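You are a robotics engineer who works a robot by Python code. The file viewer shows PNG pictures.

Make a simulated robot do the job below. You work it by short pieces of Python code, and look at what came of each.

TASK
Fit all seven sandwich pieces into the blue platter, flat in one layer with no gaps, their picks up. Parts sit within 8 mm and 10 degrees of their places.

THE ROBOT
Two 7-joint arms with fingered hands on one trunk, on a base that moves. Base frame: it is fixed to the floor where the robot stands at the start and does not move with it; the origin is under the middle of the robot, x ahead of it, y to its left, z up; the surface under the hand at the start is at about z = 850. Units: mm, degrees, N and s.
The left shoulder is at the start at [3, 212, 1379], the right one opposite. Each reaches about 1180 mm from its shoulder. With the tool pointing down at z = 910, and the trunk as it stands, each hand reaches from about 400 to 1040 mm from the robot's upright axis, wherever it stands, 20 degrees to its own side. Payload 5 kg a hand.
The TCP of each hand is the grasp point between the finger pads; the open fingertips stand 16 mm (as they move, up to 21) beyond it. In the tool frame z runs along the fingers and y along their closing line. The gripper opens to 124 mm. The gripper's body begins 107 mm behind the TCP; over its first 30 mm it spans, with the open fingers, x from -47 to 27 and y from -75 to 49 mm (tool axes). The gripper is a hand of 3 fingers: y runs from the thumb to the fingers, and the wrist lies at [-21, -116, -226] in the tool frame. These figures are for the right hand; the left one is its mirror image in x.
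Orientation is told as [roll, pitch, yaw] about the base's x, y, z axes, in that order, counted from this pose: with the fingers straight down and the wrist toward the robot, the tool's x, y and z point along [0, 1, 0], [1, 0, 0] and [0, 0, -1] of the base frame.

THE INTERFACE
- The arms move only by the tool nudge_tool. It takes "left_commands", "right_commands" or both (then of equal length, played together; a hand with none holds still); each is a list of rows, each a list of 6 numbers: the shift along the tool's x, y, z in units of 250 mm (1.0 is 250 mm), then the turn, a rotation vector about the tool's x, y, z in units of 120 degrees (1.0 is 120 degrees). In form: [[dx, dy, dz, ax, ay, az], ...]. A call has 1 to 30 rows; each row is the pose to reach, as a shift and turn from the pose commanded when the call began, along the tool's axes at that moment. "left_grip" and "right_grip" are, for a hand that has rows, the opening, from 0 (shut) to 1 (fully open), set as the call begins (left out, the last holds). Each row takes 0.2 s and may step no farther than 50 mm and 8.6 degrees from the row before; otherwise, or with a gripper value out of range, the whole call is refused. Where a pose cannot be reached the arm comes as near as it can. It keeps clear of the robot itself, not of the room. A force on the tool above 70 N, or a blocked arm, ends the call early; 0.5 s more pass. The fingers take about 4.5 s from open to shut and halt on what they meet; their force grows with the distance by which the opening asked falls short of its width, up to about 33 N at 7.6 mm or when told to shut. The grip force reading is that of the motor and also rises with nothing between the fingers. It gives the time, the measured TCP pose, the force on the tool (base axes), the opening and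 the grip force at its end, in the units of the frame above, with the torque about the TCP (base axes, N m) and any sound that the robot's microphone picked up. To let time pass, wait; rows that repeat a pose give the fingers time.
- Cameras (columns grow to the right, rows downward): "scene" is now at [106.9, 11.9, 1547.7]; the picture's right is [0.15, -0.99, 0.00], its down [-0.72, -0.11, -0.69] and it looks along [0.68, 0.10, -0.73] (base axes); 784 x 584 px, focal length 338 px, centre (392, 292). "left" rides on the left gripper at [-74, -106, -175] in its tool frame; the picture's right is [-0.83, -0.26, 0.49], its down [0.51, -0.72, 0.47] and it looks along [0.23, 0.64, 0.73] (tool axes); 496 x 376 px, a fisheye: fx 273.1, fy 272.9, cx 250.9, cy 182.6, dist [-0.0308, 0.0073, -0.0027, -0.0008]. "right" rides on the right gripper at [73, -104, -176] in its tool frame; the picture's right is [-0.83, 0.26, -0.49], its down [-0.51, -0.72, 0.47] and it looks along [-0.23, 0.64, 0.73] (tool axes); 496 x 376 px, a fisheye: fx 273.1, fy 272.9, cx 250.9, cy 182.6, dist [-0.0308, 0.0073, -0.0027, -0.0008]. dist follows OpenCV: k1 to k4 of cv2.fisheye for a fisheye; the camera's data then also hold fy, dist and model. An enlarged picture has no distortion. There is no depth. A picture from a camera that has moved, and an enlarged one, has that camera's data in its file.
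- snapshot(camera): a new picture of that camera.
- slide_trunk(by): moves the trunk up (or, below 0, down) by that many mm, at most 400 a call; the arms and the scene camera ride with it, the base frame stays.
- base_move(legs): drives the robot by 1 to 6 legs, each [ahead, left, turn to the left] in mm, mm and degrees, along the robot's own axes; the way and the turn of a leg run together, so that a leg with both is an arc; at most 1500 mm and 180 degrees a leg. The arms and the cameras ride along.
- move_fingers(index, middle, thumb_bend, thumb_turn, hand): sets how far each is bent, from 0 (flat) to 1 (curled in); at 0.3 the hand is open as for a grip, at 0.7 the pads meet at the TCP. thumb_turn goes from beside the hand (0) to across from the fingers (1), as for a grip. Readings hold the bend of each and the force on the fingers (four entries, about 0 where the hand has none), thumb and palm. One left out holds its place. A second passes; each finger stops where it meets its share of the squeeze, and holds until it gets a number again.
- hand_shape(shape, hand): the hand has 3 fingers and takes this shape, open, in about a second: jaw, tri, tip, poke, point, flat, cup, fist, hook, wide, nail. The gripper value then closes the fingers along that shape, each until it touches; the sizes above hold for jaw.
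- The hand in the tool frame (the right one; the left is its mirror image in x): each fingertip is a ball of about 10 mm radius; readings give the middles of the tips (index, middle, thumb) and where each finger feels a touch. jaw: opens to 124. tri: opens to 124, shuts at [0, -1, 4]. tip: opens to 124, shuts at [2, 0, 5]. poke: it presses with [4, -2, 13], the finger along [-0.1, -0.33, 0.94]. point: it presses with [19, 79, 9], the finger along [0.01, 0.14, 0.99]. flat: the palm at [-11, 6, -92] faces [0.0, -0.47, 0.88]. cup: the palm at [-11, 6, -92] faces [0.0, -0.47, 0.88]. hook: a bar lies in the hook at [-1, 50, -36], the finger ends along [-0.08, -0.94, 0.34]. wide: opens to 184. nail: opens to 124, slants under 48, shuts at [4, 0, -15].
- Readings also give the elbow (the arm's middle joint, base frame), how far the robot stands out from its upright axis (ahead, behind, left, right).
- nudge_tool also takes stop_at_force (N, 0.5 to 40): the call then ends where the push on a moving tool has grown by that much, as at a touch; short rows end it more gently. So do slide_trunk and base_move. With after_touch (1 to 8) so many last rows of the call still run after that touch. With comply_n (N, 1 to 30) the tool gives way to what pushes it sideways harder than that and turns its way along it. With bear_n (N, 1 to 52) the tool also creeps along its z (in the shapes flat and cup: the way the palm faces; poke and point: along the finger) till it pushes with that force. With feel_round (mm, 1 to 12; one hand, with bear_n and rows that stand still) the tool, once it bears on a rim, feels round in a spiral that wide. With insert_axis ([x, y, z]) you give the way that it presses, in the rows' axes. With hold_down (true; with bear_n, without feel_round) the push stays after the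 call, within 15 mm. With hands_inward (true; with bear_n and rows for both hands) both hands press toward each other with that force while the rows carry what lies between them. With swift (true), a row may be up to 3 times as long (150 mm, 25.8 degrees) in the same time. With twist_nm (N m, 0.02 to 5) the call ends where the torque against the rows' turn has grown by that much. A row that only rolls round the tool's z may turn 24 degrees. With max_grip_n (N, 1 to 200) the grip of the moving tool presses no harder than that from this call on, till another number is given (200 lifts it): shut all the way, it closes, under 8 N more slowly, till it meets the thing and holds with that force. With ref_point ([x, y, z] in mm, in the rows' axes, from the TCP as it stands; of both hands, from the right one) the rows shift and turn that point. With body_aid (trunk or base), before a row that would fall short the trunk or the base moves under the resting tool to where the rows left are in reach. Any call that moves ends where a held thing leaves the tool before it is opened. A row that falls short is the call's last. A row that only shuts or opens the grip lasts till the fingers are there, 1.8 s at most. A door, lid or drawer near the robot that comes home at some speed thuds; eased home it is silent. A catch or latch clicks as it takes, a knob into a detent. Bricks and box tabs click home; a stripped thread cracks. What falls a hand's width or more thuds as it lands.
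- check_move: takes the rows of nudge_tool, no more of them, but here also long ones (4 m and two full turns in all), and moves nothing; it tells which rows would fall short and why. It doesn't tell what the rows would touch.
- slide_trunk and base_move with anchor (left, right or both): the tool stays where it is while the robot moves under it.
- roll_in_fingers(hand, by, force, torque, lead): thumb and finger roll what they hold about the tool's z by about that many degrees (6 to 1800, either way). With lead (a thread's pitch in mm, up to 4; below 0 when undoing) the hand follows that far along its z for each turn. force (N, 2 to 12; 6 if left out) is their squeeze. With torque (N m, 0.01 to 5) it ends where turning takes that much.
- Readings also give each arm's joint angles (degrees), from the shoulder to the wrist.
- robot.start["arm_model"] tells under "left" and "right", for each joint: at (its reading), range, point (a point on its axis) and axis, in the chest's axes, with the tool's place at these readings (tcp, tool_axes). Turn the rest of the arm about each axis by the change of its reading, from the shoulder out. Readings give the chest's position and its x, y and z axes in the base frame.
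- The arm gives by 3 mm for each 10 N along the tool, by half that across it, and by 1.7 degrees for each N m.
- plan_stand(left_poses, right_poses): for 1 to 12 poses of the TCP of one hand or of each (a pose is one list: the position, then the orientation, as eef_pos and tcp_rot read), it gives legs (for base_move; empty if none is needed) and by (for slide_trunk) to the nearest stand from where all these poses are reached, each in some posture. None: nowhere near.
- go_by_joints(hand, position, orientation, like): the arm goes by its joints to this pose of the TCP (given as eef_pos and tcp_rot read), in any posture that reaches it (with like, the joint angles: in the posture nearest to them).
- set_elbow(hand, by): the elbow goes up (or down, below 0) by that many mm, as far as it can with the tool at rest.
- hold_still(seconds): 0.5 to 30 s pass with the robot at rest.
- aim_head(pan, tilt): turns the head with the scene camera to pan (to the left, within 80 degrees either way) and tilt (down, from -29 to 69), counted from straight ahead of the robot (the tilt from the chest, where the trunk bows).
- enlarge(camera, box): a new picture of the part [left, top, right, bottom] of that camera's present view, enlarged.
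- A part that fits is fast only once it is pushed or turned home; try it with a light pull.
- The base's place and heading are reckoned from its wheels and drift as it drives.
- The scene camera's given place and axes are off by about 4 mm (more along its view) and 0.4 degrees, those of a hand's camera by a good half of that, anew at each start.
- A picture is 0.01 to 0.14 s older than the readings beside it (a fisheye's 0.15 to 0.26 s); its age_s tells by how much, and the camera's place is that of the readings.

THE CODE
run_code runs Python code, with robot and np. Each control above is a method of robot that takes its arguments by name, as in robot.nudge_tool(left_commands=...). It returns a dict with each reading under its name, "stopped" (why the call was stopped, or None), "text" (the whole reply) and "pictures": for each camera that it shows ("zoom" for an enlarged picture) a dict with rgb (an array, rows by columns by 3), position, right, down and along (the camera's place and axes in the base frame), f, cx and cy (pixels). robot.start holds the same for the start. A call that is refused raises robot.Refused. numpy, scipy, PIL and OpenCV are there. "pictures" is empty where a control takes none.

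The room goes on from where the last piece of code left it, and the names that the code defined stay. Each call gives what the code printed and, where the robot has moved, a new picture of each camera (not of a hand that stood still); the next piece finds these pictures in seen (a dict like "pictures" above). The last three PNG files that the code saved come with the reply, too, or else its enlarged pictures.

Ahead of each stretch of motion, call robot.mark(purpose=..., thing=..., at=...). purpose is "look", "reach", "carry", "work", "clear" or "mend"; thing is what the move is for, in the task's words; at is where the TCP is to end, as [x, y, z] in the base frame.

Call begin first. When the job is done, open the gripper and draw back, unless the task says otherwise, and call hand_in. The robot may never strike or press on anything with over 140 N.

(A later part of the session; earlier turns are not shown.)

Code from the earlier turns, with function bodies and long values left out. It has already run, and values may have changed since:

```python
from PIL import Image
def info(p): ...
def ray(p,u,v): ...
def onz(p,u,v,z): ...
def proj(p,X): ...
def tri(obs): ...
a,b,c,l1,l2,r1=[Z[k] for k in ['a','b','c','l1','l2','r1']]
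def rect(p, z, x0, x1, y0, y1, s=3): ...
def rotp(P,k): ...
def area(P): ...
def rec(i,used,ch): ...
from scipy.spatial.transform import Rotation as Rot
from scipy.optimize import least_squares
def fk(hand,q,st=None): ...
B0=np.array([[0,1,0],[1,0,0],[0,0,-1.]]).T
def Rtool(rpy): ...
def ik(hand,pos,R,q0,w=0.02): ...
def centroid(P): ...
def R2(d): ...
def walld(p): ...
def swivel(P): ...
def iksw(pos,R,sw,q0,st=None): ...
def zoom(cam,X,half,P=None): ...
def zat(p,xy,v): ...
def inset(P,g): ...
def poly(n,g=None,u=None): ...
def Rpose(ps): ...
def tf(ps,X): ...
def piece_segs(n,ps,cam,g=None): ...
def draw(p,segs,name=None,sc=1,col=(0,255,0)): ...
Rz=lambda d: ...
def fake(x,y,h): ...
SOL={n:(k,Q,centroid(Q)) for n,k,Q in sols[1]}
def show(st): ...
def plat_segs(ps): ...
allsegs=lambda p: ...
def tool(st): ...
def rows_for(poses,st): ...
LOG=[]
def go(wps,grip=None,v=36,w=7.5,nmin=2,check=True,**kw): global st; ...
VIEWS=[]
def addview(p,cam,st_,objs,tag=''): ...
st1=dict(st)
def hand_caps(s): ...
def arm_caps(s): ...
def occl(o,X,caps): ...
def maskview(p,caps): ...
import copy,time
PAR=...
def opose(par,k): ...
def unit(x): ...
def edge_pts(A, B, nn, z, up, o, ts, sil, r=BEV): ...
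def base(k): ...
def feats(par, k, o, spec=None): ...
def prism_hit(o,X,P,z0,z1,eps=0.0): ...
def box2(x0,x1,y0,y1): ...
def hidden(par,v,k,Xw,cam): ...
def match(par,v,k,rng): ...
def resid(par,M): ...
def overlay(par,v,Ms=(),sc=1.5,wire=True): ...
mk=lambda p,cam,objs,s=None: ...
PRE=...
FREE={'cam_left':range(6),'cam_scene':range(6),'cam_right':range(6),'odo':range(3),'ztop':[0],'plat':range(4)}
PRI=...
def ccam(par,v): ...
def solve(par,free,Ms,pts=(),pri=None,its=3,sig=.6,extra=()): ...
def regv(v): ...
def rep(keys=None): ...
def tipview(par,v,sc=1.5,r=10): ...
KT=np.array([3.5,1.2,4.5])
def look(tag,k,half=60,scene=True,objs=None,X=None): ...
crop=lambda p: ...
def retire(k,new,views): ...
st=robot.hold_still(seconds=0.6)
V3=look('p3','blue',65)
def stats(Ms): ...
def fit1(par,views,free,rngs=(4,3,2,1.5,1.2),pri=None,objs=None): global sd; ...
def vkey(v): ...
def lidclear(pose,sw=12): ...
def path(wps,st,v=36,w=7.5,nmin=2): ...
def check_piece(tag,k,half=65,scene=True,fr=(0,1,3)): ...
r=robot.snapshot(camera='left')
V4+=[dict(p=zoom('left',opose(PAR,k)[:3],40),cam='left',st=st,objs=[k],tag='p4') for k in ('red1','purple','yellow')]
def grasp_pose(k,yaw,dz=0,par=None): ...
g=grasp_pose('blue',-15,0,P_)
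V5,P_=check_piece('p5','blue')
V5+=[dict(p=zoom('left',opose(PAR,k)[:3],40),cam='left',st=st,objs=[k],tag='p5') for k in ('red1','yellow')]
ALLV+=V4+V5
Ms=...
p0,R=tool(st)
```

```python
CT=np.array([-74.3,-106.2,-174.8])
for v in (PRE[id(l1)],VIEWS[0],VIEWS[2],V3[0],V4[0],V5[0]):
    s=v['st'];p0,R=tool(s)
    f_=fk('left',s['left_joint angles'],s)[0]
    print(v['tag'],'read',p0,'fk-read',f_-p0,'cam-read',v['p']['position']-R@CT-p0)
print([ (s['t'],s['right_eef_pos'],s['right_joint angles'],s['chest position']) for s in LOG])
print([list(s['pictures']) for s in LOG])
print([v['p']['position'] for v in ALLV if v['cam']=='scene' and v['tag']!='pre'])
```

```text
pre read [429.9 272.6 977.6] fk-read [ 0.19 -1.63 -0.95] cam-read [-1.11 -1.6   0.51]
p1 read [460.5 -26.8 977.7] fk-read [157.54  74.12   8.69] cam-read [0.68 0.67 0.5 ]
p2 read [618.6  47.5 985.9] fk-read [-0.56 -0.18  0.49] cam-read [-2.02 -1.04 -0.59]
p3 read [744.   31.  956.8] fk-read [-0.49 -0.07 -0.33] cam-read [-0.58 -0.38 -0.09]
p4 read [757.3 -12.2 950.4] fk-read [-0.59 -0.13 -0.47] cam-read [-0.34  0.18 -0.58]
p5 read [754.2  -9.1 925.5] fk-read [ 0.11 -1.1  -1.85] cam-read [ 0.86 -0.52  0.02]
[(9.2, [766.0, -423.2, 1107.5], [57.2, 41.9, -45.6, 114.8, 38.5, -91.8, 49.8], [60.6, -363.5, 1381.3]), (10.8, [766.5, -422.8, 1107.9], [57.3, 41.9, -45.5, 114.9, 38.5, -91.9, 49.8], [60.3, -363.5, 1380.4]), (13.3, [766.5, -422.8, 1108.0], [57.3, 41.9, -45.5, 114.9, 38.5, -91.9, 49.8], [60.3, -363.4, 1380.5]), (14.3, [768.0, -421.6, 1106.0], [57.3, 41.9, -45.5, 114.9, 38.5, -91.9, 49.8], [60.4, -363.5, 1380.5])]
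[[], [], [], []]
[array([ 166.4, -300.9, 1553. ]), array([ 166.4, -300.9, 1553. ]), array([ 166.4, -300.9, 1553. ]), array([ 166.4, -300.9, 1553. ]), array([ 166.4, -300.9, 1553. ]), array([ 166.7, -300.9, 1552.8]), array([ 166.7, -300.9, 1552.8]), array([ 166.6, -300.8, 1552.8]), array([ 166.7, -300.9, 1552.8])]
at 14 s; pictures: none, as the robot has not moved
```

```python
hist=[(st1,[620,45,985,0,0,10]),(LOG[0],[741.91,32.79,956.96,0,0,10]),(V3[0]['st'],[758.59,-12.14,951.1,0,0,-15]),(LOG[2],[756.24,-10.67,924.1,0,0,-15])]
def chain(p,R):
    out=[(p,R)]
    for s,t in hist:
        pm,Rm=tool(s);p=p+R@Rm.T@(np.array(t[:3])-pm);R=R@Rm.T@Rtool(t[3:]);out.append((p,R))
    return out
def rpy(R): return Rot.from_matrix(R@B0.T).as_euler('xyz',degrees=True)
meas=[st1,LOG[0],V3[0]['st'],LOG[2],LOG[3]]
C=chain(np.array([460.5,-26.8,977.7]),Rtool([0,0,8.8]))
dR=np.mean([np.array(s['left_tcp_rot'])-rpy(c_[1]) for s,c_ in zip(meas,C)],0)
C=chain(np.array([460.5,-26.8,977.7]),Rtool(np.array([0,0,8.8])+dR))
dp=np.mean([tool(s)[0]-c_[0] for s,c_ in zip(meas,C)],0)
C=chain(np.array([460.5,-26.8,977.7])+dp,Rtool(np.array([0,0,8.8])+dR))
for s,c_ in zip(meas,C): print(c_[0],rpy(c_[1]),tool(s)[0]-c_[0],np.array(s['left_tcp_rot'])-rpy(c_[1]))
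tags=['p1','p2','p3','p4','p5'];first={t:next(v for v in ALLV if v['cam']=='left' and v['tag']==t) for t in tags}
Aof=lambda p:np.stack([p['right'],p['down'],p['along']],1)
offs=np.array([c_[1].T@(first[t]['p']['position']-c_[0]) for t,c_ in zip(tags,C)]);print(offs)
CT=offs.mean(0);RR=Rot.from_matrix([c_[1].T@Aof(first[t]['p']) for t,c_ in zip(tags,C)]);CA=RR.mean().as_matrix();print((RR*RR.mean().inv()).as_rotvec(degrees=True))
def pin(v,c_):
    if v['cam']=='left':
        v.setdefault('p0',v['p']);A=c_[1]@CA;v['p']=dict(v['p'],position=c_[0]+c_[1]@CT,right=A[:,0],down=A[:,1],along=A[:,2])
    v['st']=dict(v['st'],left_eef_pos=c_[0].copy(),left_tcp_rot=rpy(c_[1]));return v
for t,c_ in zip(tags,C):
    old=ccam(PAR,first[t])
    for v in ALLV:
        if v['tag']==t: pin(v,c_)
    A=Aof(first[t]['p']);PAR['v_left_'+t]=np.r_[A.T@(old['position']-first[t]['p']['position']),Rot.from_matrix(A.T@Aof(old)).as_rotvec(degrees=True)]-PAR['cam_left'][:6]
PRI['v_left_pre']=(np.zeros(6),[1,1,1,.1,.1,.1]);PRI['v_left_p5']=(np.zeros(6),[.7,.7,.7,.1,.1,.1])
for rng in (1.5,1.2):
    Ms=[match(PAR,v,k,rng) for v in ALLV for k in v['objs']]
    sd=solve(PAR,FREE,Ms,(),PRI,its=4)
rep()
for t in tags:
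    A=Aof(first[t]['p']);d=PAR['v_left_'+t];w_=A@d[3:];print(t,'tcp err',A@d[:3]+np.cross(np.radians(w_),first[t]['st']['left_eef_pos']-first[t]['p']['position']),w_)
CMD=C[-1];print('head in tool frame',CMD[1].T@(tf(opose(PAR,'blue'),[0,0,29.5])-CMD[0]))
```

```text
[459.72 -25.58 978.46] [0.03 0.07 8.8 ] [ 0.78 -1.22 -0.76] [-0.03 -0.07 -0.  ]
[619.23  46.22 985.56] [ 0.03  0.07 10.  ] [-0.63  1.28  0.34] [-0.03  0.03 -0.  ]
[742.55  31.52 956.66] [ 0.03 -0.03 10.  ] [ 1.45 -0.52  0.14] [-0.03  0.13  0.1 ]
[757.08 -11.64 950.96] [  0.08  -0.1  -15.1 ] [ 0.22 -0.56 -0.56] [0.02 0.   0.  ]
[756.02 -10.12 924.66] [ -0.02  -0.   -15.  ] [-1.82  1.02  0.84] [ 0.12 -0.1  -0.1 ]
[[ -74.98 -105.06 -174.45]
 [ -73.52 -108.68 -174.64]
 [ -75.44 -104.98 -175.12]
 [ -74.76 -106.2  -173.64]
 [ -74.24 -107.67 -175.32]]
[[-0.07 -0.07 -0.08]
 [-0.02 -0.06  0.01]
 [-0.06 -0.08  0.05]
 [ 0.17  0.03 -0.04]
 [-0.01  0.17  0.06]]
cam_left [-2.78 -0.94  0.6   0.01 -0.25 -0.04  0.  ] [1.24 1.32 1.77 0.08 0.08 0.1  0.  ]
cam_scene [ 6.22  1.39  4.43  0.05 -0.06  0.05  0.  ] [1.47 1.5  2.13 0.08 0.11 0.11 0.  ]
cam_right [-0.62  1.57 -0.52 -0.27 -0.01 -0.04  0.  ] [1.39 1.38 1.77 0.12 0.12 0.13 0.  ]
odo [0.94 2.92 0.44] [1.02 1.32 0.09]
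ztop [889.8] [2.03]
pd [47.69  0.66 27.36 24.51 34.58 37.55  6.65 10.23 16.71] [0.17 0.07 0.12 0.13 0.15 0.14 0.05 0.08 0.09]
td [96.38 72.54  7.69 21.15 14.    4.43  0.01 18.97] [0.3  0.23 0.13 0.4  0.   0.27 0.14 0.15]
plat [553.85 111.51 869.03   8.48] [1.55 1.58 2.06 0.13]
red1 [819.67 318.71   0.     6.02   0.     0.  ] [2.01 2.13 0.   0.18 0.   0.  ]
red2 [872.87 127.74   0.   -18.04   0.     0.  ] [1.85 1.75 0.   0.16 0.   0.  ]
green [935.43  -1.39   0.    20.02   0.     0.  ] [1.86 1.6  0.   0.18 0.   0.  ]
yellow [850.39 -29.87   0.    24.56   0.     0.  ] [1.67 1.47 0.   0.17 0.   0.  ]
blue [759.83  -8.83   0.    22.45   0.     0.  ] [1.54 1.42 0.   0.17 0.   0.  ]
purple [714.92 140.39   0.    -7.76   0.     0.  ] [1.65 1.67 0.   0.17 0.   0.  ]
orange [713.73 294.86   0.    -2.71   0.     0.  ] [1.87 2.01 0.   0.24 0.   0.  ]
v_scene_pre [ 0.36 -0.18  0.21  0.01  0.02 -0.01] [0.65 0.64 0.63 0.07 0.08 0.08]
v_left_pre [-0.34  0.75  0.25 -0.01 -0.01  0.01] [0.78 0.78 0.67 0.07 0.07 0.07]
v_right_pre [-0.08  0.19 -0.03 -0.04 -0.   -0.01] [0.68 0.68 0.69 0.09 0.09 0.09]
v_scene_p1 [-0.17  0.22 -0.15 -0.   -0.03  0.01] [0.66 0.64 0.63 0.07 0.08 0.08]
v_left_p1 [ 0.11  0.08  0.44 -0.04 -0.04 -0.14] [0.53 0.55 0.56 0.06 0.06 0.06]
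v_left_p2 [-2.17  1.09 -0.52  0.09 -0.04  0.04] [0.59 0.53 0.46 0.07 0.08 0.06]
v_left_p3 [ 0.07 -0.56  0.08  0.    0.03  0.06] [0.53 0.55 0.5  0.07 0.07 0.06]
blue_0 [744.64  38.78   0.    24.68   0.     0.  ] [1.57 1.49 0.   0.17 0.   0.  ]
v_left_p4 [ 0.35 -0.11  0.58  0.02 -0.03 -0.38] [0.65 0.7  0.55 0.11 0.09 0.06]
v_left_p5 [-0.12 -0.13 -0.62  0.02 -0.01  0.11] [0.55 0.54 0.52 0.08 0.08 0.06]
p1 tcp err [ 0.06  0.18 -0.44] [-0.05 -0.03  0.14]
p2 tcp err [-0.62  2.14  1.12] [ 0.04 -0.08 -0.05]
p3 tcp err [ 0.49 -0.3   0.14] [ 0.01  0.03 -0.06]
p4 tcp err [ 0.26 -0.45 -0.61] [-0.25 -0.06  0.28]
p5 tcp err [-0.18  0.    0.66] [ 0.07 -0.01 -0.08]
head in tool frame [2.23 3.35 5.36]
at 14 s; pictures: none, as the robot has not moved
```

```python
def cst(): return dict(st,left_eef_pos=CMD[0].copy(),left_tcp_rot=rpy(CMD[1]))
def run(rows,grip=None,**kw):
    global st,CMD
    if grip is not None: kw['left_grip']=grip
    st=robot.nudge_tool(left_commands=rows,**kw);LOG.append(st)
    r=np.array(rows[-1]);CMD=(CMD[0]+CMD[1]@r[:3]*250,CMD[1]@Rot.from_rotvec(r[3:]*120,degrees=True).as_matrix())
    show(st);print('  cmd',CMD[0],rpy(CMD[1]),'read-cmd',tool(st)[0]-CMD[0])
    return st
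def go(wps,grip=None,v=36,w=7.5,check=True,**kw):
    rows=rows_for(path(wps,cst(),v,w),cst())
    if check:
        r=robot.check_move(left_commands=rows)
        if 'every row is in reach' not in r['text']: raise Exception(r['text'])
    return run(rows,grip,**kw)
def look(tag,k,half=60,scene=True,objs=None,X=None,par=None):
    X=tf(opose(par or PAR,k),[0,0,5]) if X is None else X
    out=[pin(dict(p=zoom('left',X,half),cam='left',st=st,objs=objs or [k],tag=tag),CMD)]
    if scene: out.append(pin(dict(p=zoom('scene',X,24),cam='scene',st=st,objs=objs or [k],tag=tag),CMD))
    for v in out: regv(v)
    return out
g=grasp_pose('blue',-15)
r1_=rows_for([(np.array(g[:3]),Rtool(g[3:]))],cst())
run(r1_*2,0,max_grip_n=10)
V6,P_=check_piece('p6','blue')
print(st['text'])
```

```text
stopped None t 15.2 pos [757.6, -13.1, 924.3] rot [0.1, -0.1, -15.1] F [1.1, 0.3, -1.2] w 12.4 gf 0.1
  q [30.8, 14.8, -3.4, 95.4, 28.1, -82.9, -16.6] elbow [247.0, 2.5, 969.9] sw 16 wall 328 chest [60.3, -363.4, 1380.4]
  tips [[-7.4, 13.9, 5.7], [15.0, 14.0, 4.4], [-0.2, -19.2, 3.7]] ff [0.0, 0.1, 0.0, 0.1, 0.0, 0.0] [("left joints allow a turn about the tool's z of", [180.0, -160.0])]
  cmd [757.76 -11.9  923.8 ] [  0.   0. -15.] read-cmd [-0.16 -1.2   0.5 ]
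seen by hand cam [759.65  -8.74   0.    22.63   0.     0.  ] change [-0.18  0.1   0.    0.18  0.    0.  ] [(110, 0.1)]
head in tool frame [4.74 0.83 5.01]
t: 15.2
left_eef_pos: [757.6, -13.1, 924.3]
left_tcp_rot: [0.1, -0.1, -15.1]
left_wrist_force: [1.1, 0.3, -1.2]
left_torque: [0.0, -0.01, -0.01]
left_grip_width: 12.4
left_grasp_force: 0.1
left_shape: jaw
left_bend: [0.67, 0.67, 0.64, 1.0]
left_finger forces: [0.0, 0.1, 0.0, 0.1, 0.0, 0.0]
left_fingertips: [[-7.4, 13.9, 5.7], [15.0, 14.0, 4.4], [-0.2, -19.2, 3.7]]
left_joint angles: [30.8, 14.8, -3.4, 95.4, 28.1, -82.9, -16.6]
left_elbow: [247.0, 2.5, 969.9]
right_eef_pos: [767.9, -421.6, 1105.9]
right_tcp_rot: [0.0, 0.1, 8.9]
right_wrist_force: [-0.8, -0.2, -0.4]
right_torque: [0.02, -0.01, 0.02]
right_grip_width: 123.9
right_grasp_force: 0.1
right_shape: jaw
right_bend: [0.3, 0.3, 0.3, 0.97]
right_finger forces: [0.0, 0.1, 0.0, 0.0, 0.0, 0.1]
right_fingertips: [[9.3, 71.2, 4.1], [-16.2, 72.1, 5.2], [0.5, -72.1, 2.0]]
right_joint angles: [57.3, 41.9, -45.5, 114.9, 38.5, -91.9, 49.8]
right_elbow: [459.3, -820.7, 1162.1]
left joints allow a turn about the tool's z of: [180.0, -160.0]
trunk travel left (down, up): [-563.0, 0.0]
robot x, y, heading: [78.5, -361.0, 8.9]
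stands out: [796.0, 260.0, 413.0, 606.0]
chest position: [60.3, -363.4, 1380.4]
chest axes: [[0.981, 0.1541, -0.1182], [-0.1552, 0.9879, -0.0001], [0.1167, 0.0184, 0.993]]
head pan, tilt: [32.9, 43.0]
at 15 s; pictures: scene, left, o1.png
```

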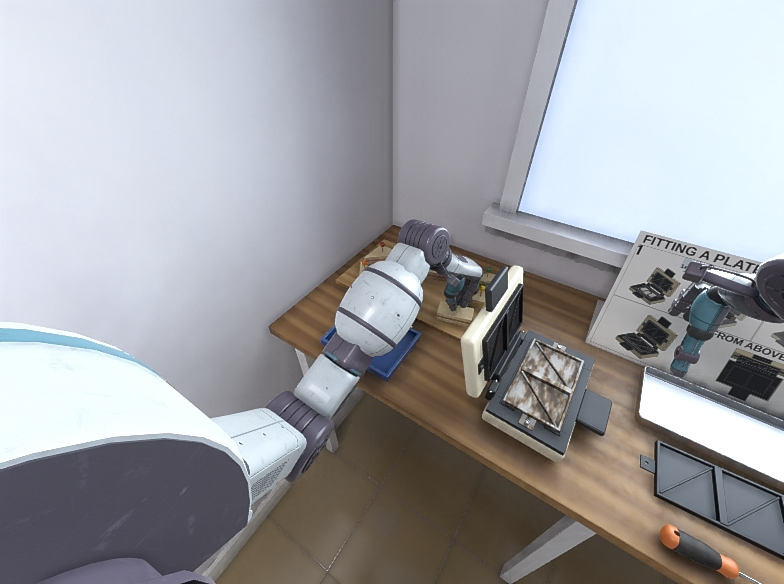

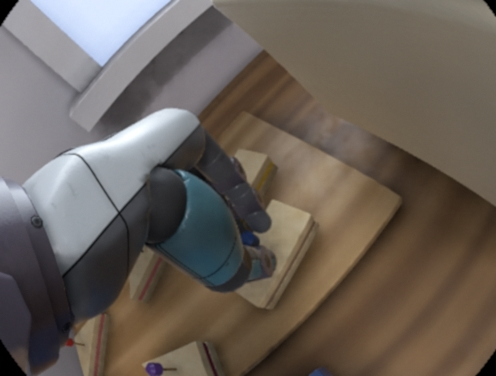

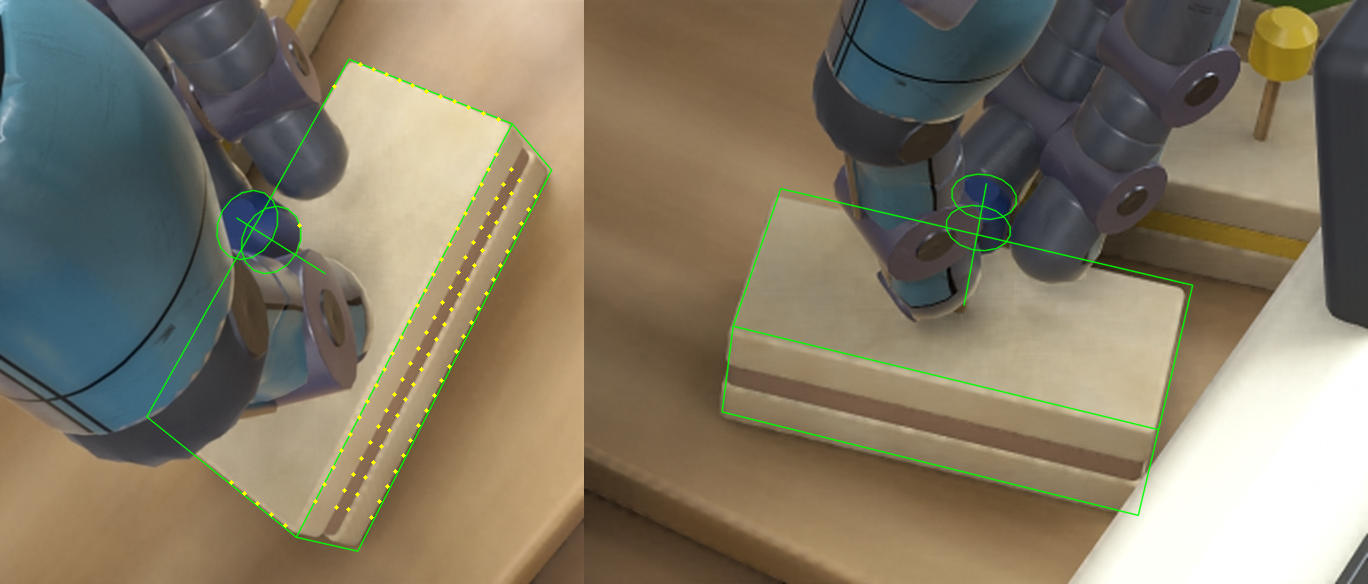

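```python
def check_piece(tag,k,half=65,scene=True,fr=(0,1,3),par=None,both=False,rngs=(4,3,2,1.5,1.2)):
    par=par or PAR
    V=look(tag,k,half,scene,par=par)
    P_=copy.deepcopy(par);M_=fit1(P_,V if both else V[:1],{k:list(fr)},rngs)
    print('seen',P_[k],'change',P_[k]-par[k],[(int(M['ok'].sum()),round(float(np.median(abs(resid(P_,M)))),2)) for M in M_])
    p0,R=CMD;print('head in tool frame',R.T@(tf(opose(P_,k),[0,0,29.5])-p0))
    ims=[overlay(P_,V[0],M_,584/496)]+([overlay(P_,V[1],M_,1)] if scene else [])
    Image.fromarray(np.hstack(ims)).save('o1.png')
    return V,P_
st=robot.hold_still(seconds=0.5);show(st)
V6,P_=check_piece('p6','blue',fr=range(6),both=True)
```

```text
stopped None t 15.9 pos [757.6, -13.2, 923.9] rot [0.1, -0.1, -15.1] F [0.2, -0.3, 0.5] w 5.8 gf 6.2
  q [30.8, 14.8, -3.4, 95.4, 28.2, -82.9, -16.6] elbow [246.1, 1.4, 968.2] sw 16 wall 329 chest [60.5, -363.4, 1380.4]
  tips [[-8.8, 6.8, 3.6], [16.4, 10.4, 5.1], [-0.7, -14.2, 3.0]] ff [2.3, 2.9, 0.1, 0.1, 5.0, 0.0] [('left_mean force', [0.08, -0.1, 0.33]), ('left_touch', [[-2.4, 3.2, 3.9], [9.8, 4.8, 5.1], [1.3, -5.8, 3.0]]), ('right_mean force', [-0.15, 0.27, -0.2])]
seen [760.79  -7.11  -3.55  24.04  -1.57  -0.56] change [ 0.96  1.73 -3.55  1.6  -1.57 -0.56] [(74, 0.46), (122, 0.11)]
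head in tool frame [6.12 1.19 8.06]
at 16 s; pictures: scene, o1.png
```

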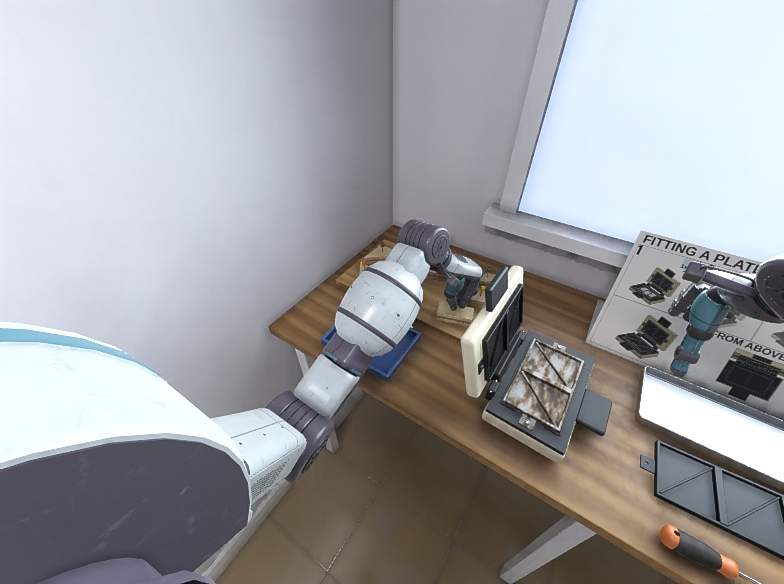

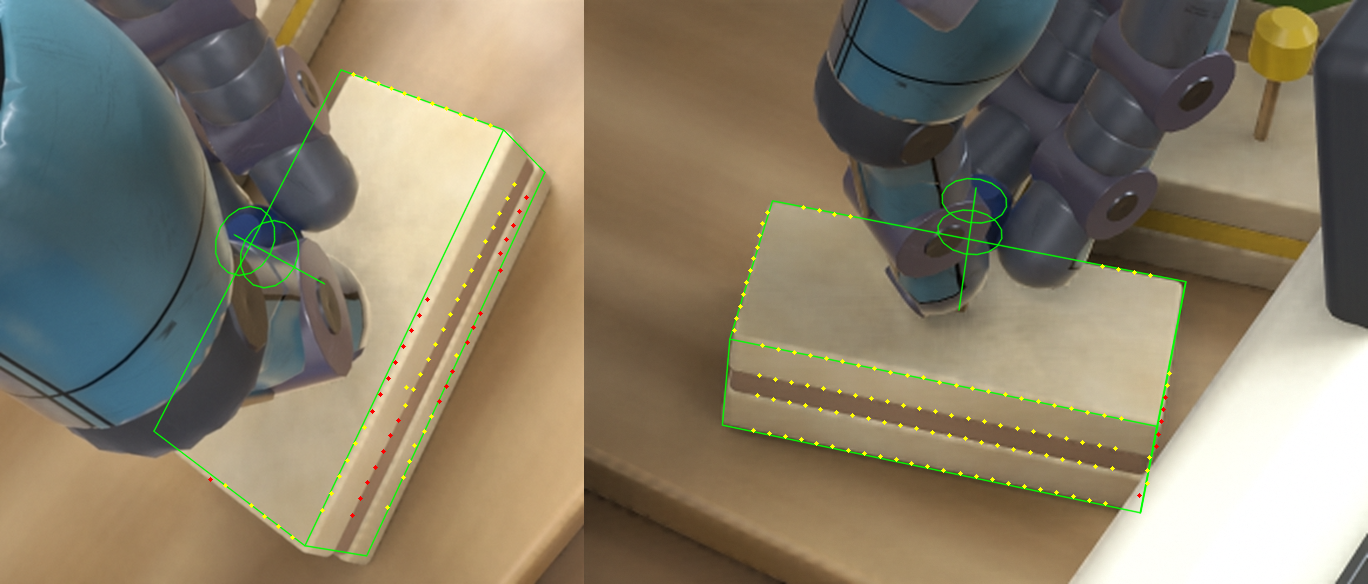

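```python
def score(par,M_): return sum((M['w'][M['ok']]*np.exp(-.5*(resid(par,M)/.25)**2)).sum() for M in M_ if M['ok'].any())
rs=np.random.RandomState(0)
def robust(par,views,k,fr,spread=(2,2,1,2,1.5,1.5),n=10,pri=None,extra=(),objs=None,more=None):
    global sd
    best=None;free={k:list(fr)};free.update(more or {})
    for i in range(n):
        P_=copy.deepcopy(par)
        if i:
            for j in fr: P_[k][j]+=rs.randn()*spread[j]
        for rng in (4,2.5,1.5,1.1):
            M_=[match(P_,v,o,rng) for v in views for o in (objs or v['objs'])]
            s_=solve(P_,free,M_,(),pri or PRI,its=3,extra=extra)
        sc=score(P_,M_)
        if best is None or sc>best[0]: best=(sc,P_,M_,s_)
    sd=best[3];return best[1],best[2]
def knob_touch(s):
    T=np.array(s['left_touch'],float)
    c_=least_squares(lambda c_:np.linalg.norm(T[:,:2]-c_,axis=1)-7,[4,.5]).x
    return np.r_[c_,T[:,2].mean()]
def check_piece(tag,k,half=65,scene=True,fr=(0,1,3),par=None,both=False,n=6):
    par=par or PAR
    V=look(tag,k,half,scene,par=par)
    P_,M_=robust(par,V if both else V[:1],k,fr,n=n)
    print('seen',P_[k],'change',P_[k]-par[k],[(int(M['ok'].sum()),round(float(np.median(abs(resid(P_,M)))),2)) for M in M_])
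    p0,R=CMD;print('head in tool frame',R.T@(tf(opose(P_,k),[0,0,29.5])-p0))
    ims=[overlay(P_,V[0],M_,584/496)]+([overlay(P_,V[1],M_,1)] if scene else [])
    Image.fromarray(np.hstack(ims)).save('o1.png')
    return V,P_
print(knob_touch(st))
for vv,fr in (([V6[0]],(0,1,3)),([V6[1]],(0,1,3)),([V6[0]],range(6))):
    P_,M_=robust(PAR,vv,'blue',fr);print(P_['blue'],np.array(list(sd.values())),score(P_,M_))
V6,P_=check_piece('p6','blue',fr=range(6),both=True,n=10)
```

```text
[4.13 0.63 4.  ]
[760.95  -6.59   0.    24.23   0.     0.  ] [0.18 0.16 0.39] 31.849630066074436
[757.81  -8.86   0.    25.63   0.     0.  ] [0.14 0.13 0.27] 66.43093095897206
[757.07  -8.39  -0.52  23.8   -0.07  -0.05] [0.32 0.36 0.72 0.73 1.6  0.87] 69.9203143960647
seen [756.39  -8.15   0.89  22.2   -3.53  -0.77] change [-3.44  0.68  0.89 -0.25 -3.53 -0.77] [(111, 0.09), (117, 0.1)]
head in tool frame [ 4.92 -3.15  3.67]
at 16 s; pictures: o1.png
```

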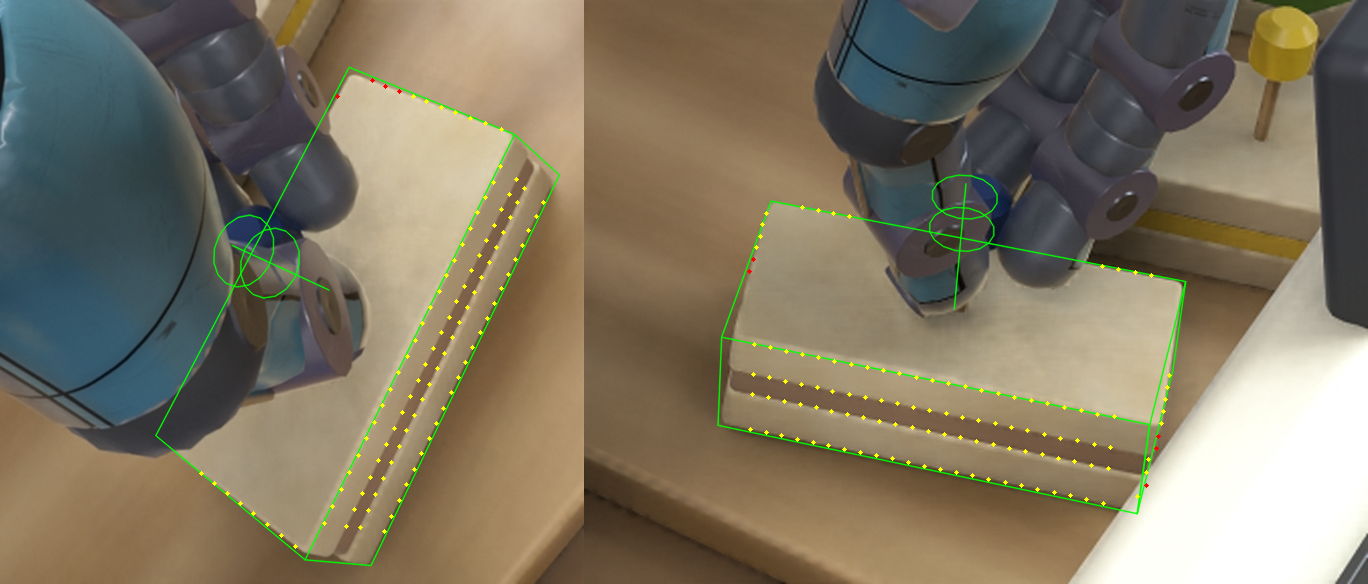

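```python
def target(k,bias=(0,0)):
    kk,Q,cn=SOL[k];pl=PAR['plat'];u=PAR['pd'][0]
    X=tf(pl,np.r_[(cn-[2,1.5])*u+bias,0]);per=180 if k in('green','orange','blue') else 360
    ang=PAR[k][3]+(pl[3]+90*kk-PAR[k][3]+per/2)%per-per/2
    return X,ang
print(target('blue'))
robot.mark(purpose='carry',thing='rectangular sandwich piece (blue pick)',at=[*target('blue')[0][:2],917])
P_=copy.deepcopy(PAR);P_['blue']=np.array([757.8,-8.8,0,25.6,0,0])
def moved(par,k,C0,C1):
    ps=opose(par,k);D=C1[1]@C0[1].T;X=C1[0]+D@(ps[:3]-C0[0]);R=D@Rpose(ps)
    z=R[:,2];ax=np.cross([0,0,1],z);t=np.degrees(np.arcsin(np.linalg.norm(ax)))*ax/(np.linalg.norm(ax)+1e-12)
    Ry=Rot.from_rotvec(-t,degrees=True).as_matrix()@R;ang=np.degrees(np.arctan2(Ry[1,0],Ry[0,0]))+90
    par[k]=np.array([X[0],X[1],X[2]-par['ztop'][0],ps[3]+(ang-ps[3]+180)%360-180,t[0],t[1]])
def carry(k,wps,**kw):
    C0=CMD;go(wps,**kw);moved(PAR,k,C0,CMD)
retire('blue','blue_1',ALLV);PAR['blue_1']=PAR['blue'].copy();FREE['blue_1']=FREE.pop('blue');PAR['blue']=P_['blue']
carry('blue',[[CMD[0][0],CMD[0][1],CMD[0][2]+22,0,0,-15]],v=14,max_grip_n=6)
print(knob_touch(st))
V7,P_=check_piece('p7','blue',fr=range(6),both=True,n=10)
```

```text
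(array([608.05,  71.38, 869.03]), np.float64(8.481203789599462))
stopped None t 17.4 pos [757.7, -11.6, 944.8] rot [0.1, -0.1, -15.1] F [0.3, 0.3, -0.5] w 2.6 gf 3.9
  q [32.0, 15.2, -3.3, 96.6, 28.5, -85.1, -15.7] elbow [254.1, 3.0, 976.3] sw 16 wall 328 chest [60.5, -363.5, 1380.5]
  tips [[-7.5, 7.6, 4.8], [15.6, 10.0, 6.5], [-0.7, -14.2, 3.0]] ff [2.1, 3.9, 0.0, 0.0, 3.6, 0.0] [('left_touch', [[-0.4, 2.2, 4.5], [10.0, 4.8, 5.7], [2.3, -6.7, 3.9]]), ("left joints allow a turn about the tool's z of", [180.0, -150.0])]
  cmd [757.76 -11.9  945.8 ] [  0.   0. -15.] read-cmd [-0.06  0.3  -1.  ]
[ 5.92 -0.8   4.7 ]
seen [757.19  -8.64  21.13  29.72  -1.22   1.53] change [-0.61  0.16 -0.87  4.12 -1.22  1.53] [(113, 0.19), (122, 0.19)]
head in tool frame [ 3.81 -0.8   5.38]
at 17 s; pictures: scene, left, o1.png
```

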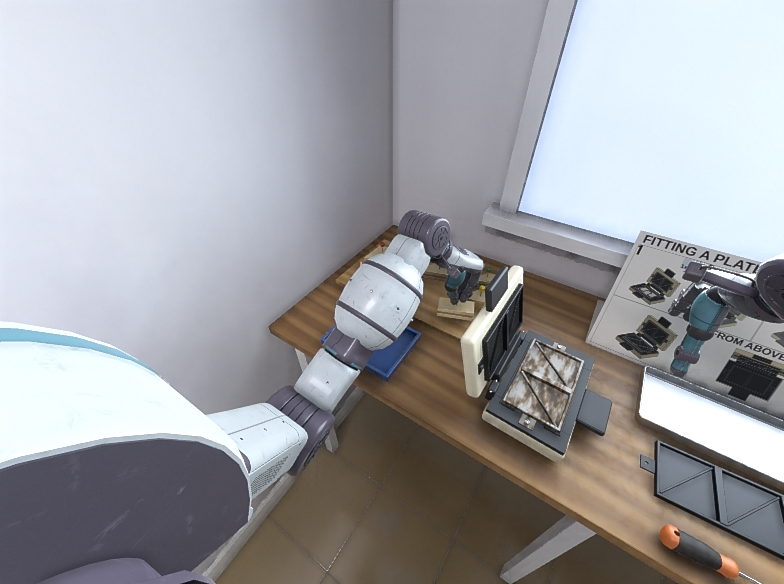

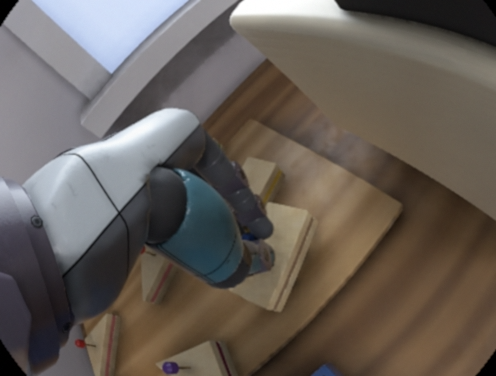

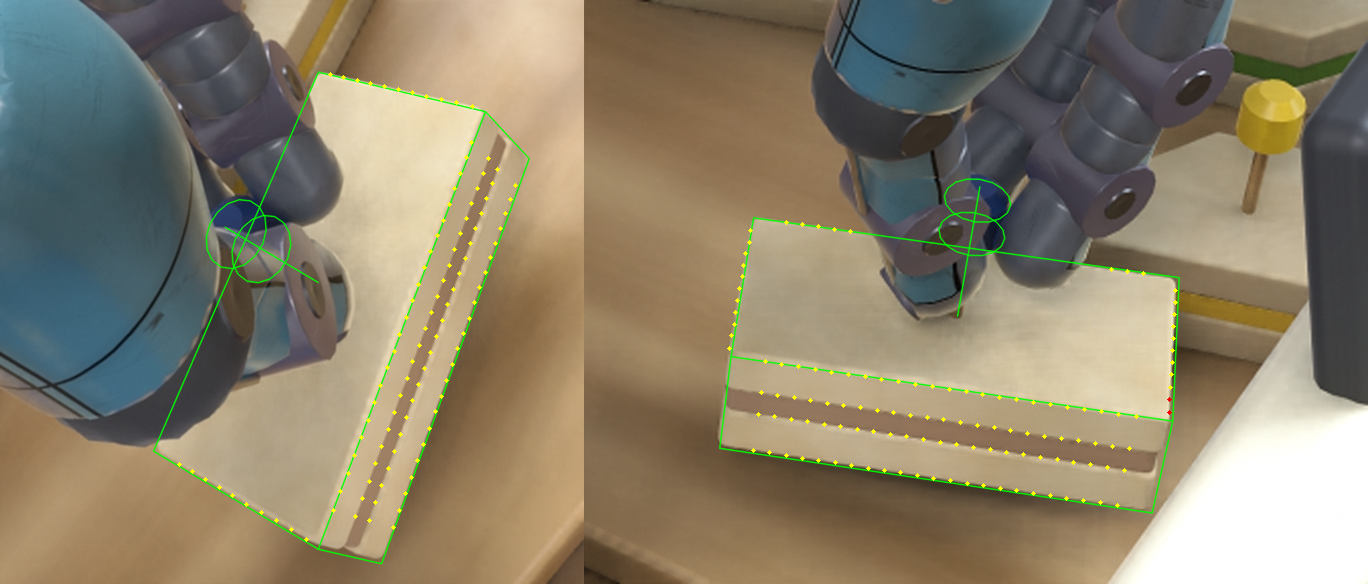

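```python
PAR['blue']=P_['blue']
def tool_for(k,X,ang,level=1.0):
    # tool pose that puts the middle of the piece's underside at X, at that angle
    ps=opose(PAR,k);th=PAR['pd'][2]
    D=Rpose([0,0,0,ang,ps[4]*(1-level),ps[5]*(1-level)])@Rpose(ps).T
    p=np.array(X)+D@(CMD[0]-tf(ps,[0,0,-th]));e=rpy(D@CMD[1])
    y0=rpy(CMD[1])[2]+ang-ps[3];e[2]=y0+(e[2]-y0+180)%360-180
    return list(np.r_[p,e])
X,ang=target('blue',(0.5,-1.5))
w=tool_for('blue',[X[0],X[1],880],ang,0);print(w)
carry('blue',[w],v=30,w=6)
V8,P_=check_piece('p8','blue',fr=range(6),both=False,n=8)
V8.append(pin(dict(p=robot.enlarge(camera='left',box=[130,150,370,376])['pictures']['zoom'],cam='left',st=st,objs=['plat'],tag='p8'),CMD))
Image.fromarray(overlay(P_,V8[2],(),2)).save('o2.png')
```

```text
[np.float64(606.5244738150371), np.float64(68.38357031594562), np.float64(942.2416461748068), np.float64(-0.3162779884212372), np.float64(-0.64852862856725), np.float64(-36.223830554978406)]
stopped None t 19.7 pos [607.7, 67.9, 940.3] rot [-0.1, -0.9, -36.1] F [-0.5, 1.0, -0.5] w 3.6 gf 5.6
  q [18.4, 26.1, 8.2, 106.9, 53.1, -91.5, -37.3] elbow [137.6, 78.9, 966.5] sw 25 wall 237 chest [60.1, -363.4, 1380.7]
  tips [[-7.5, 7.1, 3.9], [15.8, 9.2, 5.3], [-1.0, -15.1, 2.5]] ff [2.8, 4.9, 0.0, 0.0, 5.2, 0.0] [('left_touch', [[-2.0, 3.3, 3.7], [10.3, 4.8, 5.4], [2.3, -6.9, 2.7]]), ("left joints allow a turn about the tool's z of", [170.0, -180.0])]
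  cmd [606.52  68.38 942.24] [ -0.32  -0.65 -36.22] read-cmd [ 1.18 -0.48 -1.94]
seen [607.72  71.38  18.47   7.13  -0.31   0.33] change [ 0.35  0.14  0.92 -1.35  0.91 -1.2 ] [(112, 0.09)]
head in tool frame [ 3.38 -0.82  4.45]
at 20 s; pictures: scene, left, o1.png, o2.png
```

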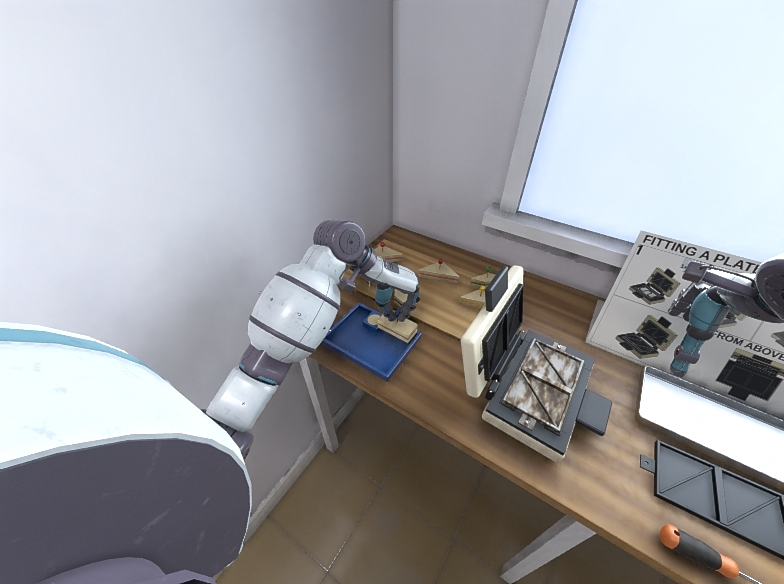

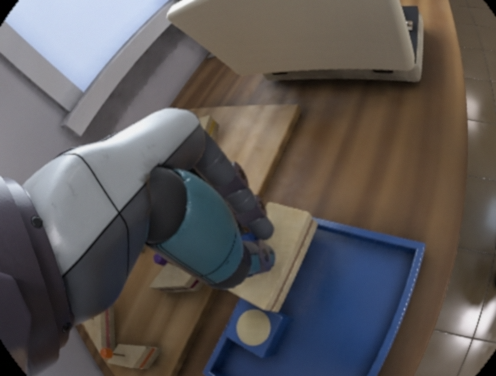

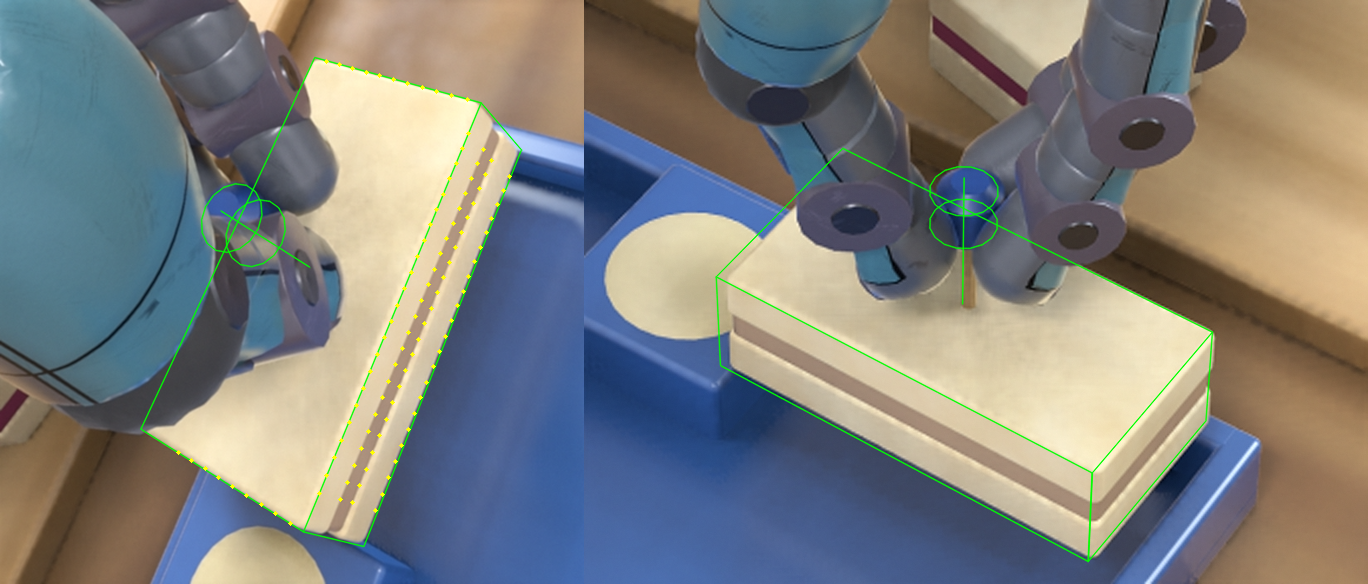

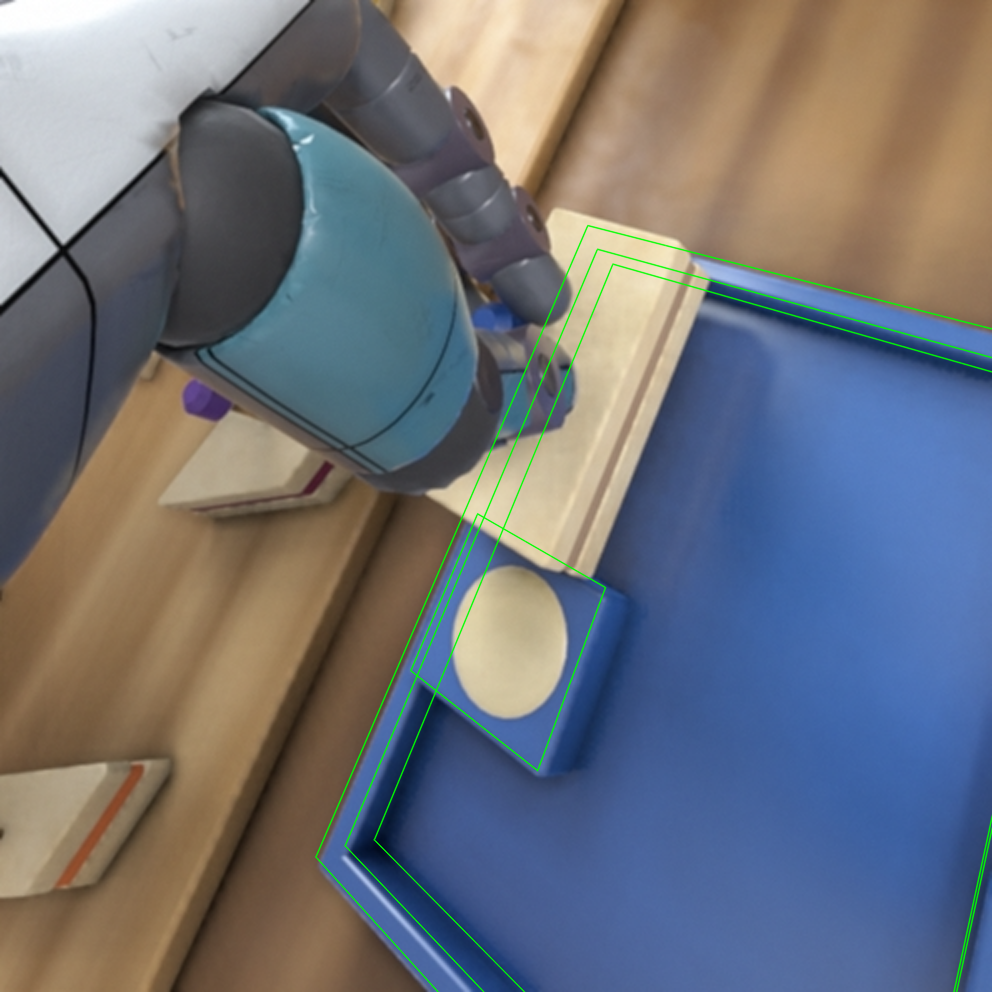

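```python
PLACED=[]
def lbox(box,objs,tag): return pin(dict(p=robot.enlarge(camera='left',box=box)['pictures']['zoom'],cam='left',st=st,objs=objs,tag=tag),CMD)
def plat_views(tag,k):
    objs=['plat']+([k] if k else [])+[j for j in PLACED if j!=k]
    V=[lbox([210,185,345,320],list(objs),tag),lbox([170,256,290,376],list(objs),tag),lbox([280,216,440,376],list(objs),tag),lbox([250,90,400,240],list(objs),tag)]
    V.append(pin(dict(p=zoom('scene',PAR['plat'][:3]+[0,0,10],44),cam='scene',st=st,objs=list(objs),tag=tag,stag=tag),CMD))
    if k: V.append(pin(dict(p=zoom('scene',opose(PAR,k)[:3],24),cam='scene',st=st,objs=list(objs),tag=tag,stag=tag),CMD))
    for v in V: regv(v)
    PRI['v_left_'+tag]=(np.zeros(6),[1.2,1.2,1.2,.25,.25,.25])
    PAR['v_scene_'+tag]=PAR['v_scene_p1'].copy();PRI['v_scene_'+tag]=(PAR['v_scene_p1'].copy(),[.3,.3,.3,.03,.03,.03])
    return V
def inplat(par,k,z=None):
    pl=par['plat'];ps=opose(par,k);u,g,th=par['pd'][:3]
    P=poly(base(k),g,u);return (tf(ps,np.c_[P,np.full(len(P),-th if z is None else z)])-pl[:3])@Rpose(pl)
def sep(P,Q):
    best=-1e9
    for A,B in ((P,Q),(Q,P)):
        for i in range(len(A)):
            e=unit(A[(i+1)%len(A)]-A[i]);nn=np.array([e[1],-e[0]]);best=max(best,((B-A[i])@nn).min())
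    return best
def gaps(par,k):
    P=inplat(par,k)[:,:2];a_,b_=par['td'][:2];u=par['pd'][0]
    g=dict(L=P[:,0].min()+a_,R=a_-P[:,0].max(),N=P[:,1].min()+b_,F=b_-P[:,1].max(),cup=sep(P,box2(-u,0,u/2,b_)))
    for j in PLACED:
        if j!=k: g[j]=sep(P,inplat(par,j,0)[:,:2])
    return {j:round(float(x),1) for j,x in g.items() if x<9}
def where(par,k):
    pl=par['plat'];ps=opose(par,k);kk,Q,cn=SOL[k];u=par['pd'][0];per=180 if k in('green','orange','blue') else 360
    X=(tf(ps,[0,0,-par['pd'][2]])-pl[:3])@Rpose(pl)
    print(k,'off (u,v)',X[:2]-(cn-[2,1.5])*u,'underside over rim %.1f'%X[2],'angle %.2f'%((ps[3]-pl[3]-90*kk+per/2)%per-per/2),'tilt',ps[4:],'gaps',gaps(par,k))
def hover_fit(tag,k,V=None,n=6,fr=range(6)):
    global PAR
    V=V or plat_views(tag,k);vf={'v_left_'+tag:range(6),'v_scene_'+tag:range(6)}
    others=['plat']+[j for j in PLACED if j!=k]
    fit1(PAR,V,vf,(3,2,1.3),objs=others)
    P_,M_=robust(PAR,[V[0],V[-1]],k,fr,spread=(1,1,1,2,1,1),n=n,objs=[k])
    PAR[k]=P_[k];M_=fit1(PAR,V,dict(vf,**{k:list(fr)}),(1.5,1.1,1.1))
    print('sd',np.array([sd[(k,i)] for i in fr]),'views',PAR['v_left_'+tag],PAR['v_scene_'+tag]);stats([M for M in M_ if M['k'] in (k,'plat')]);where(PAR,k)
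    print('head in tool frame',CMD[1].T@(tf(opose(PAR,k),[0,0,29.5])-CMD[0]))
    Image.fromarray(np.hstack([overlay(PAR,dict(V[0],objs=[k]),(),1.5)*0+overlay(PAR,V[0],M_,1.5,False),overlay(PAR,V[-1],M_,744/584,False)])).save('o1.png')
    return V,M_
PAR['blue']=P_['blue']
V8,M8=hover_fit('p8','blue')
```

```text
sd [0.22 0.15 0.3  0.24 0.36 0.34] views [ 1.24  0.27  1.02  0.39 -0.25  0.23] [-0.12  0.14 -0.17 -0.01 -0.02 -0.01]
[('lp8', 'plat', 26, 0.13), ('lp8', 'blue', 112, 0.11), ('lp8', 'plat', 60, 0.18), ('lp8', 'blue', 63, 0.11), ('lp8', 'plat', 71, 0.25), ('lp8', 'blue', 80, 0.14), ('lp8', 'plat', 19, 0.2), ('lp8', 'blue', 37, 0.11), ('sp8', 'plat', 176, 0.12), ('sp8', 'blue', 150, 0.14), ('sp8', 'plat', 55, 0.13), ('sp8', 'blue', 150, 0.16)]
blue off (u,v) [1.65 0.95] underside over rim 11.1 angle -1.65 tilt [-0.64 -0.16] gaps {'R': -0.6, 'F': -0.6, 'cup': 1.7}
head in tool frame [3.26 0.74 5.22]
at 20 s; pictures: o1.png
```

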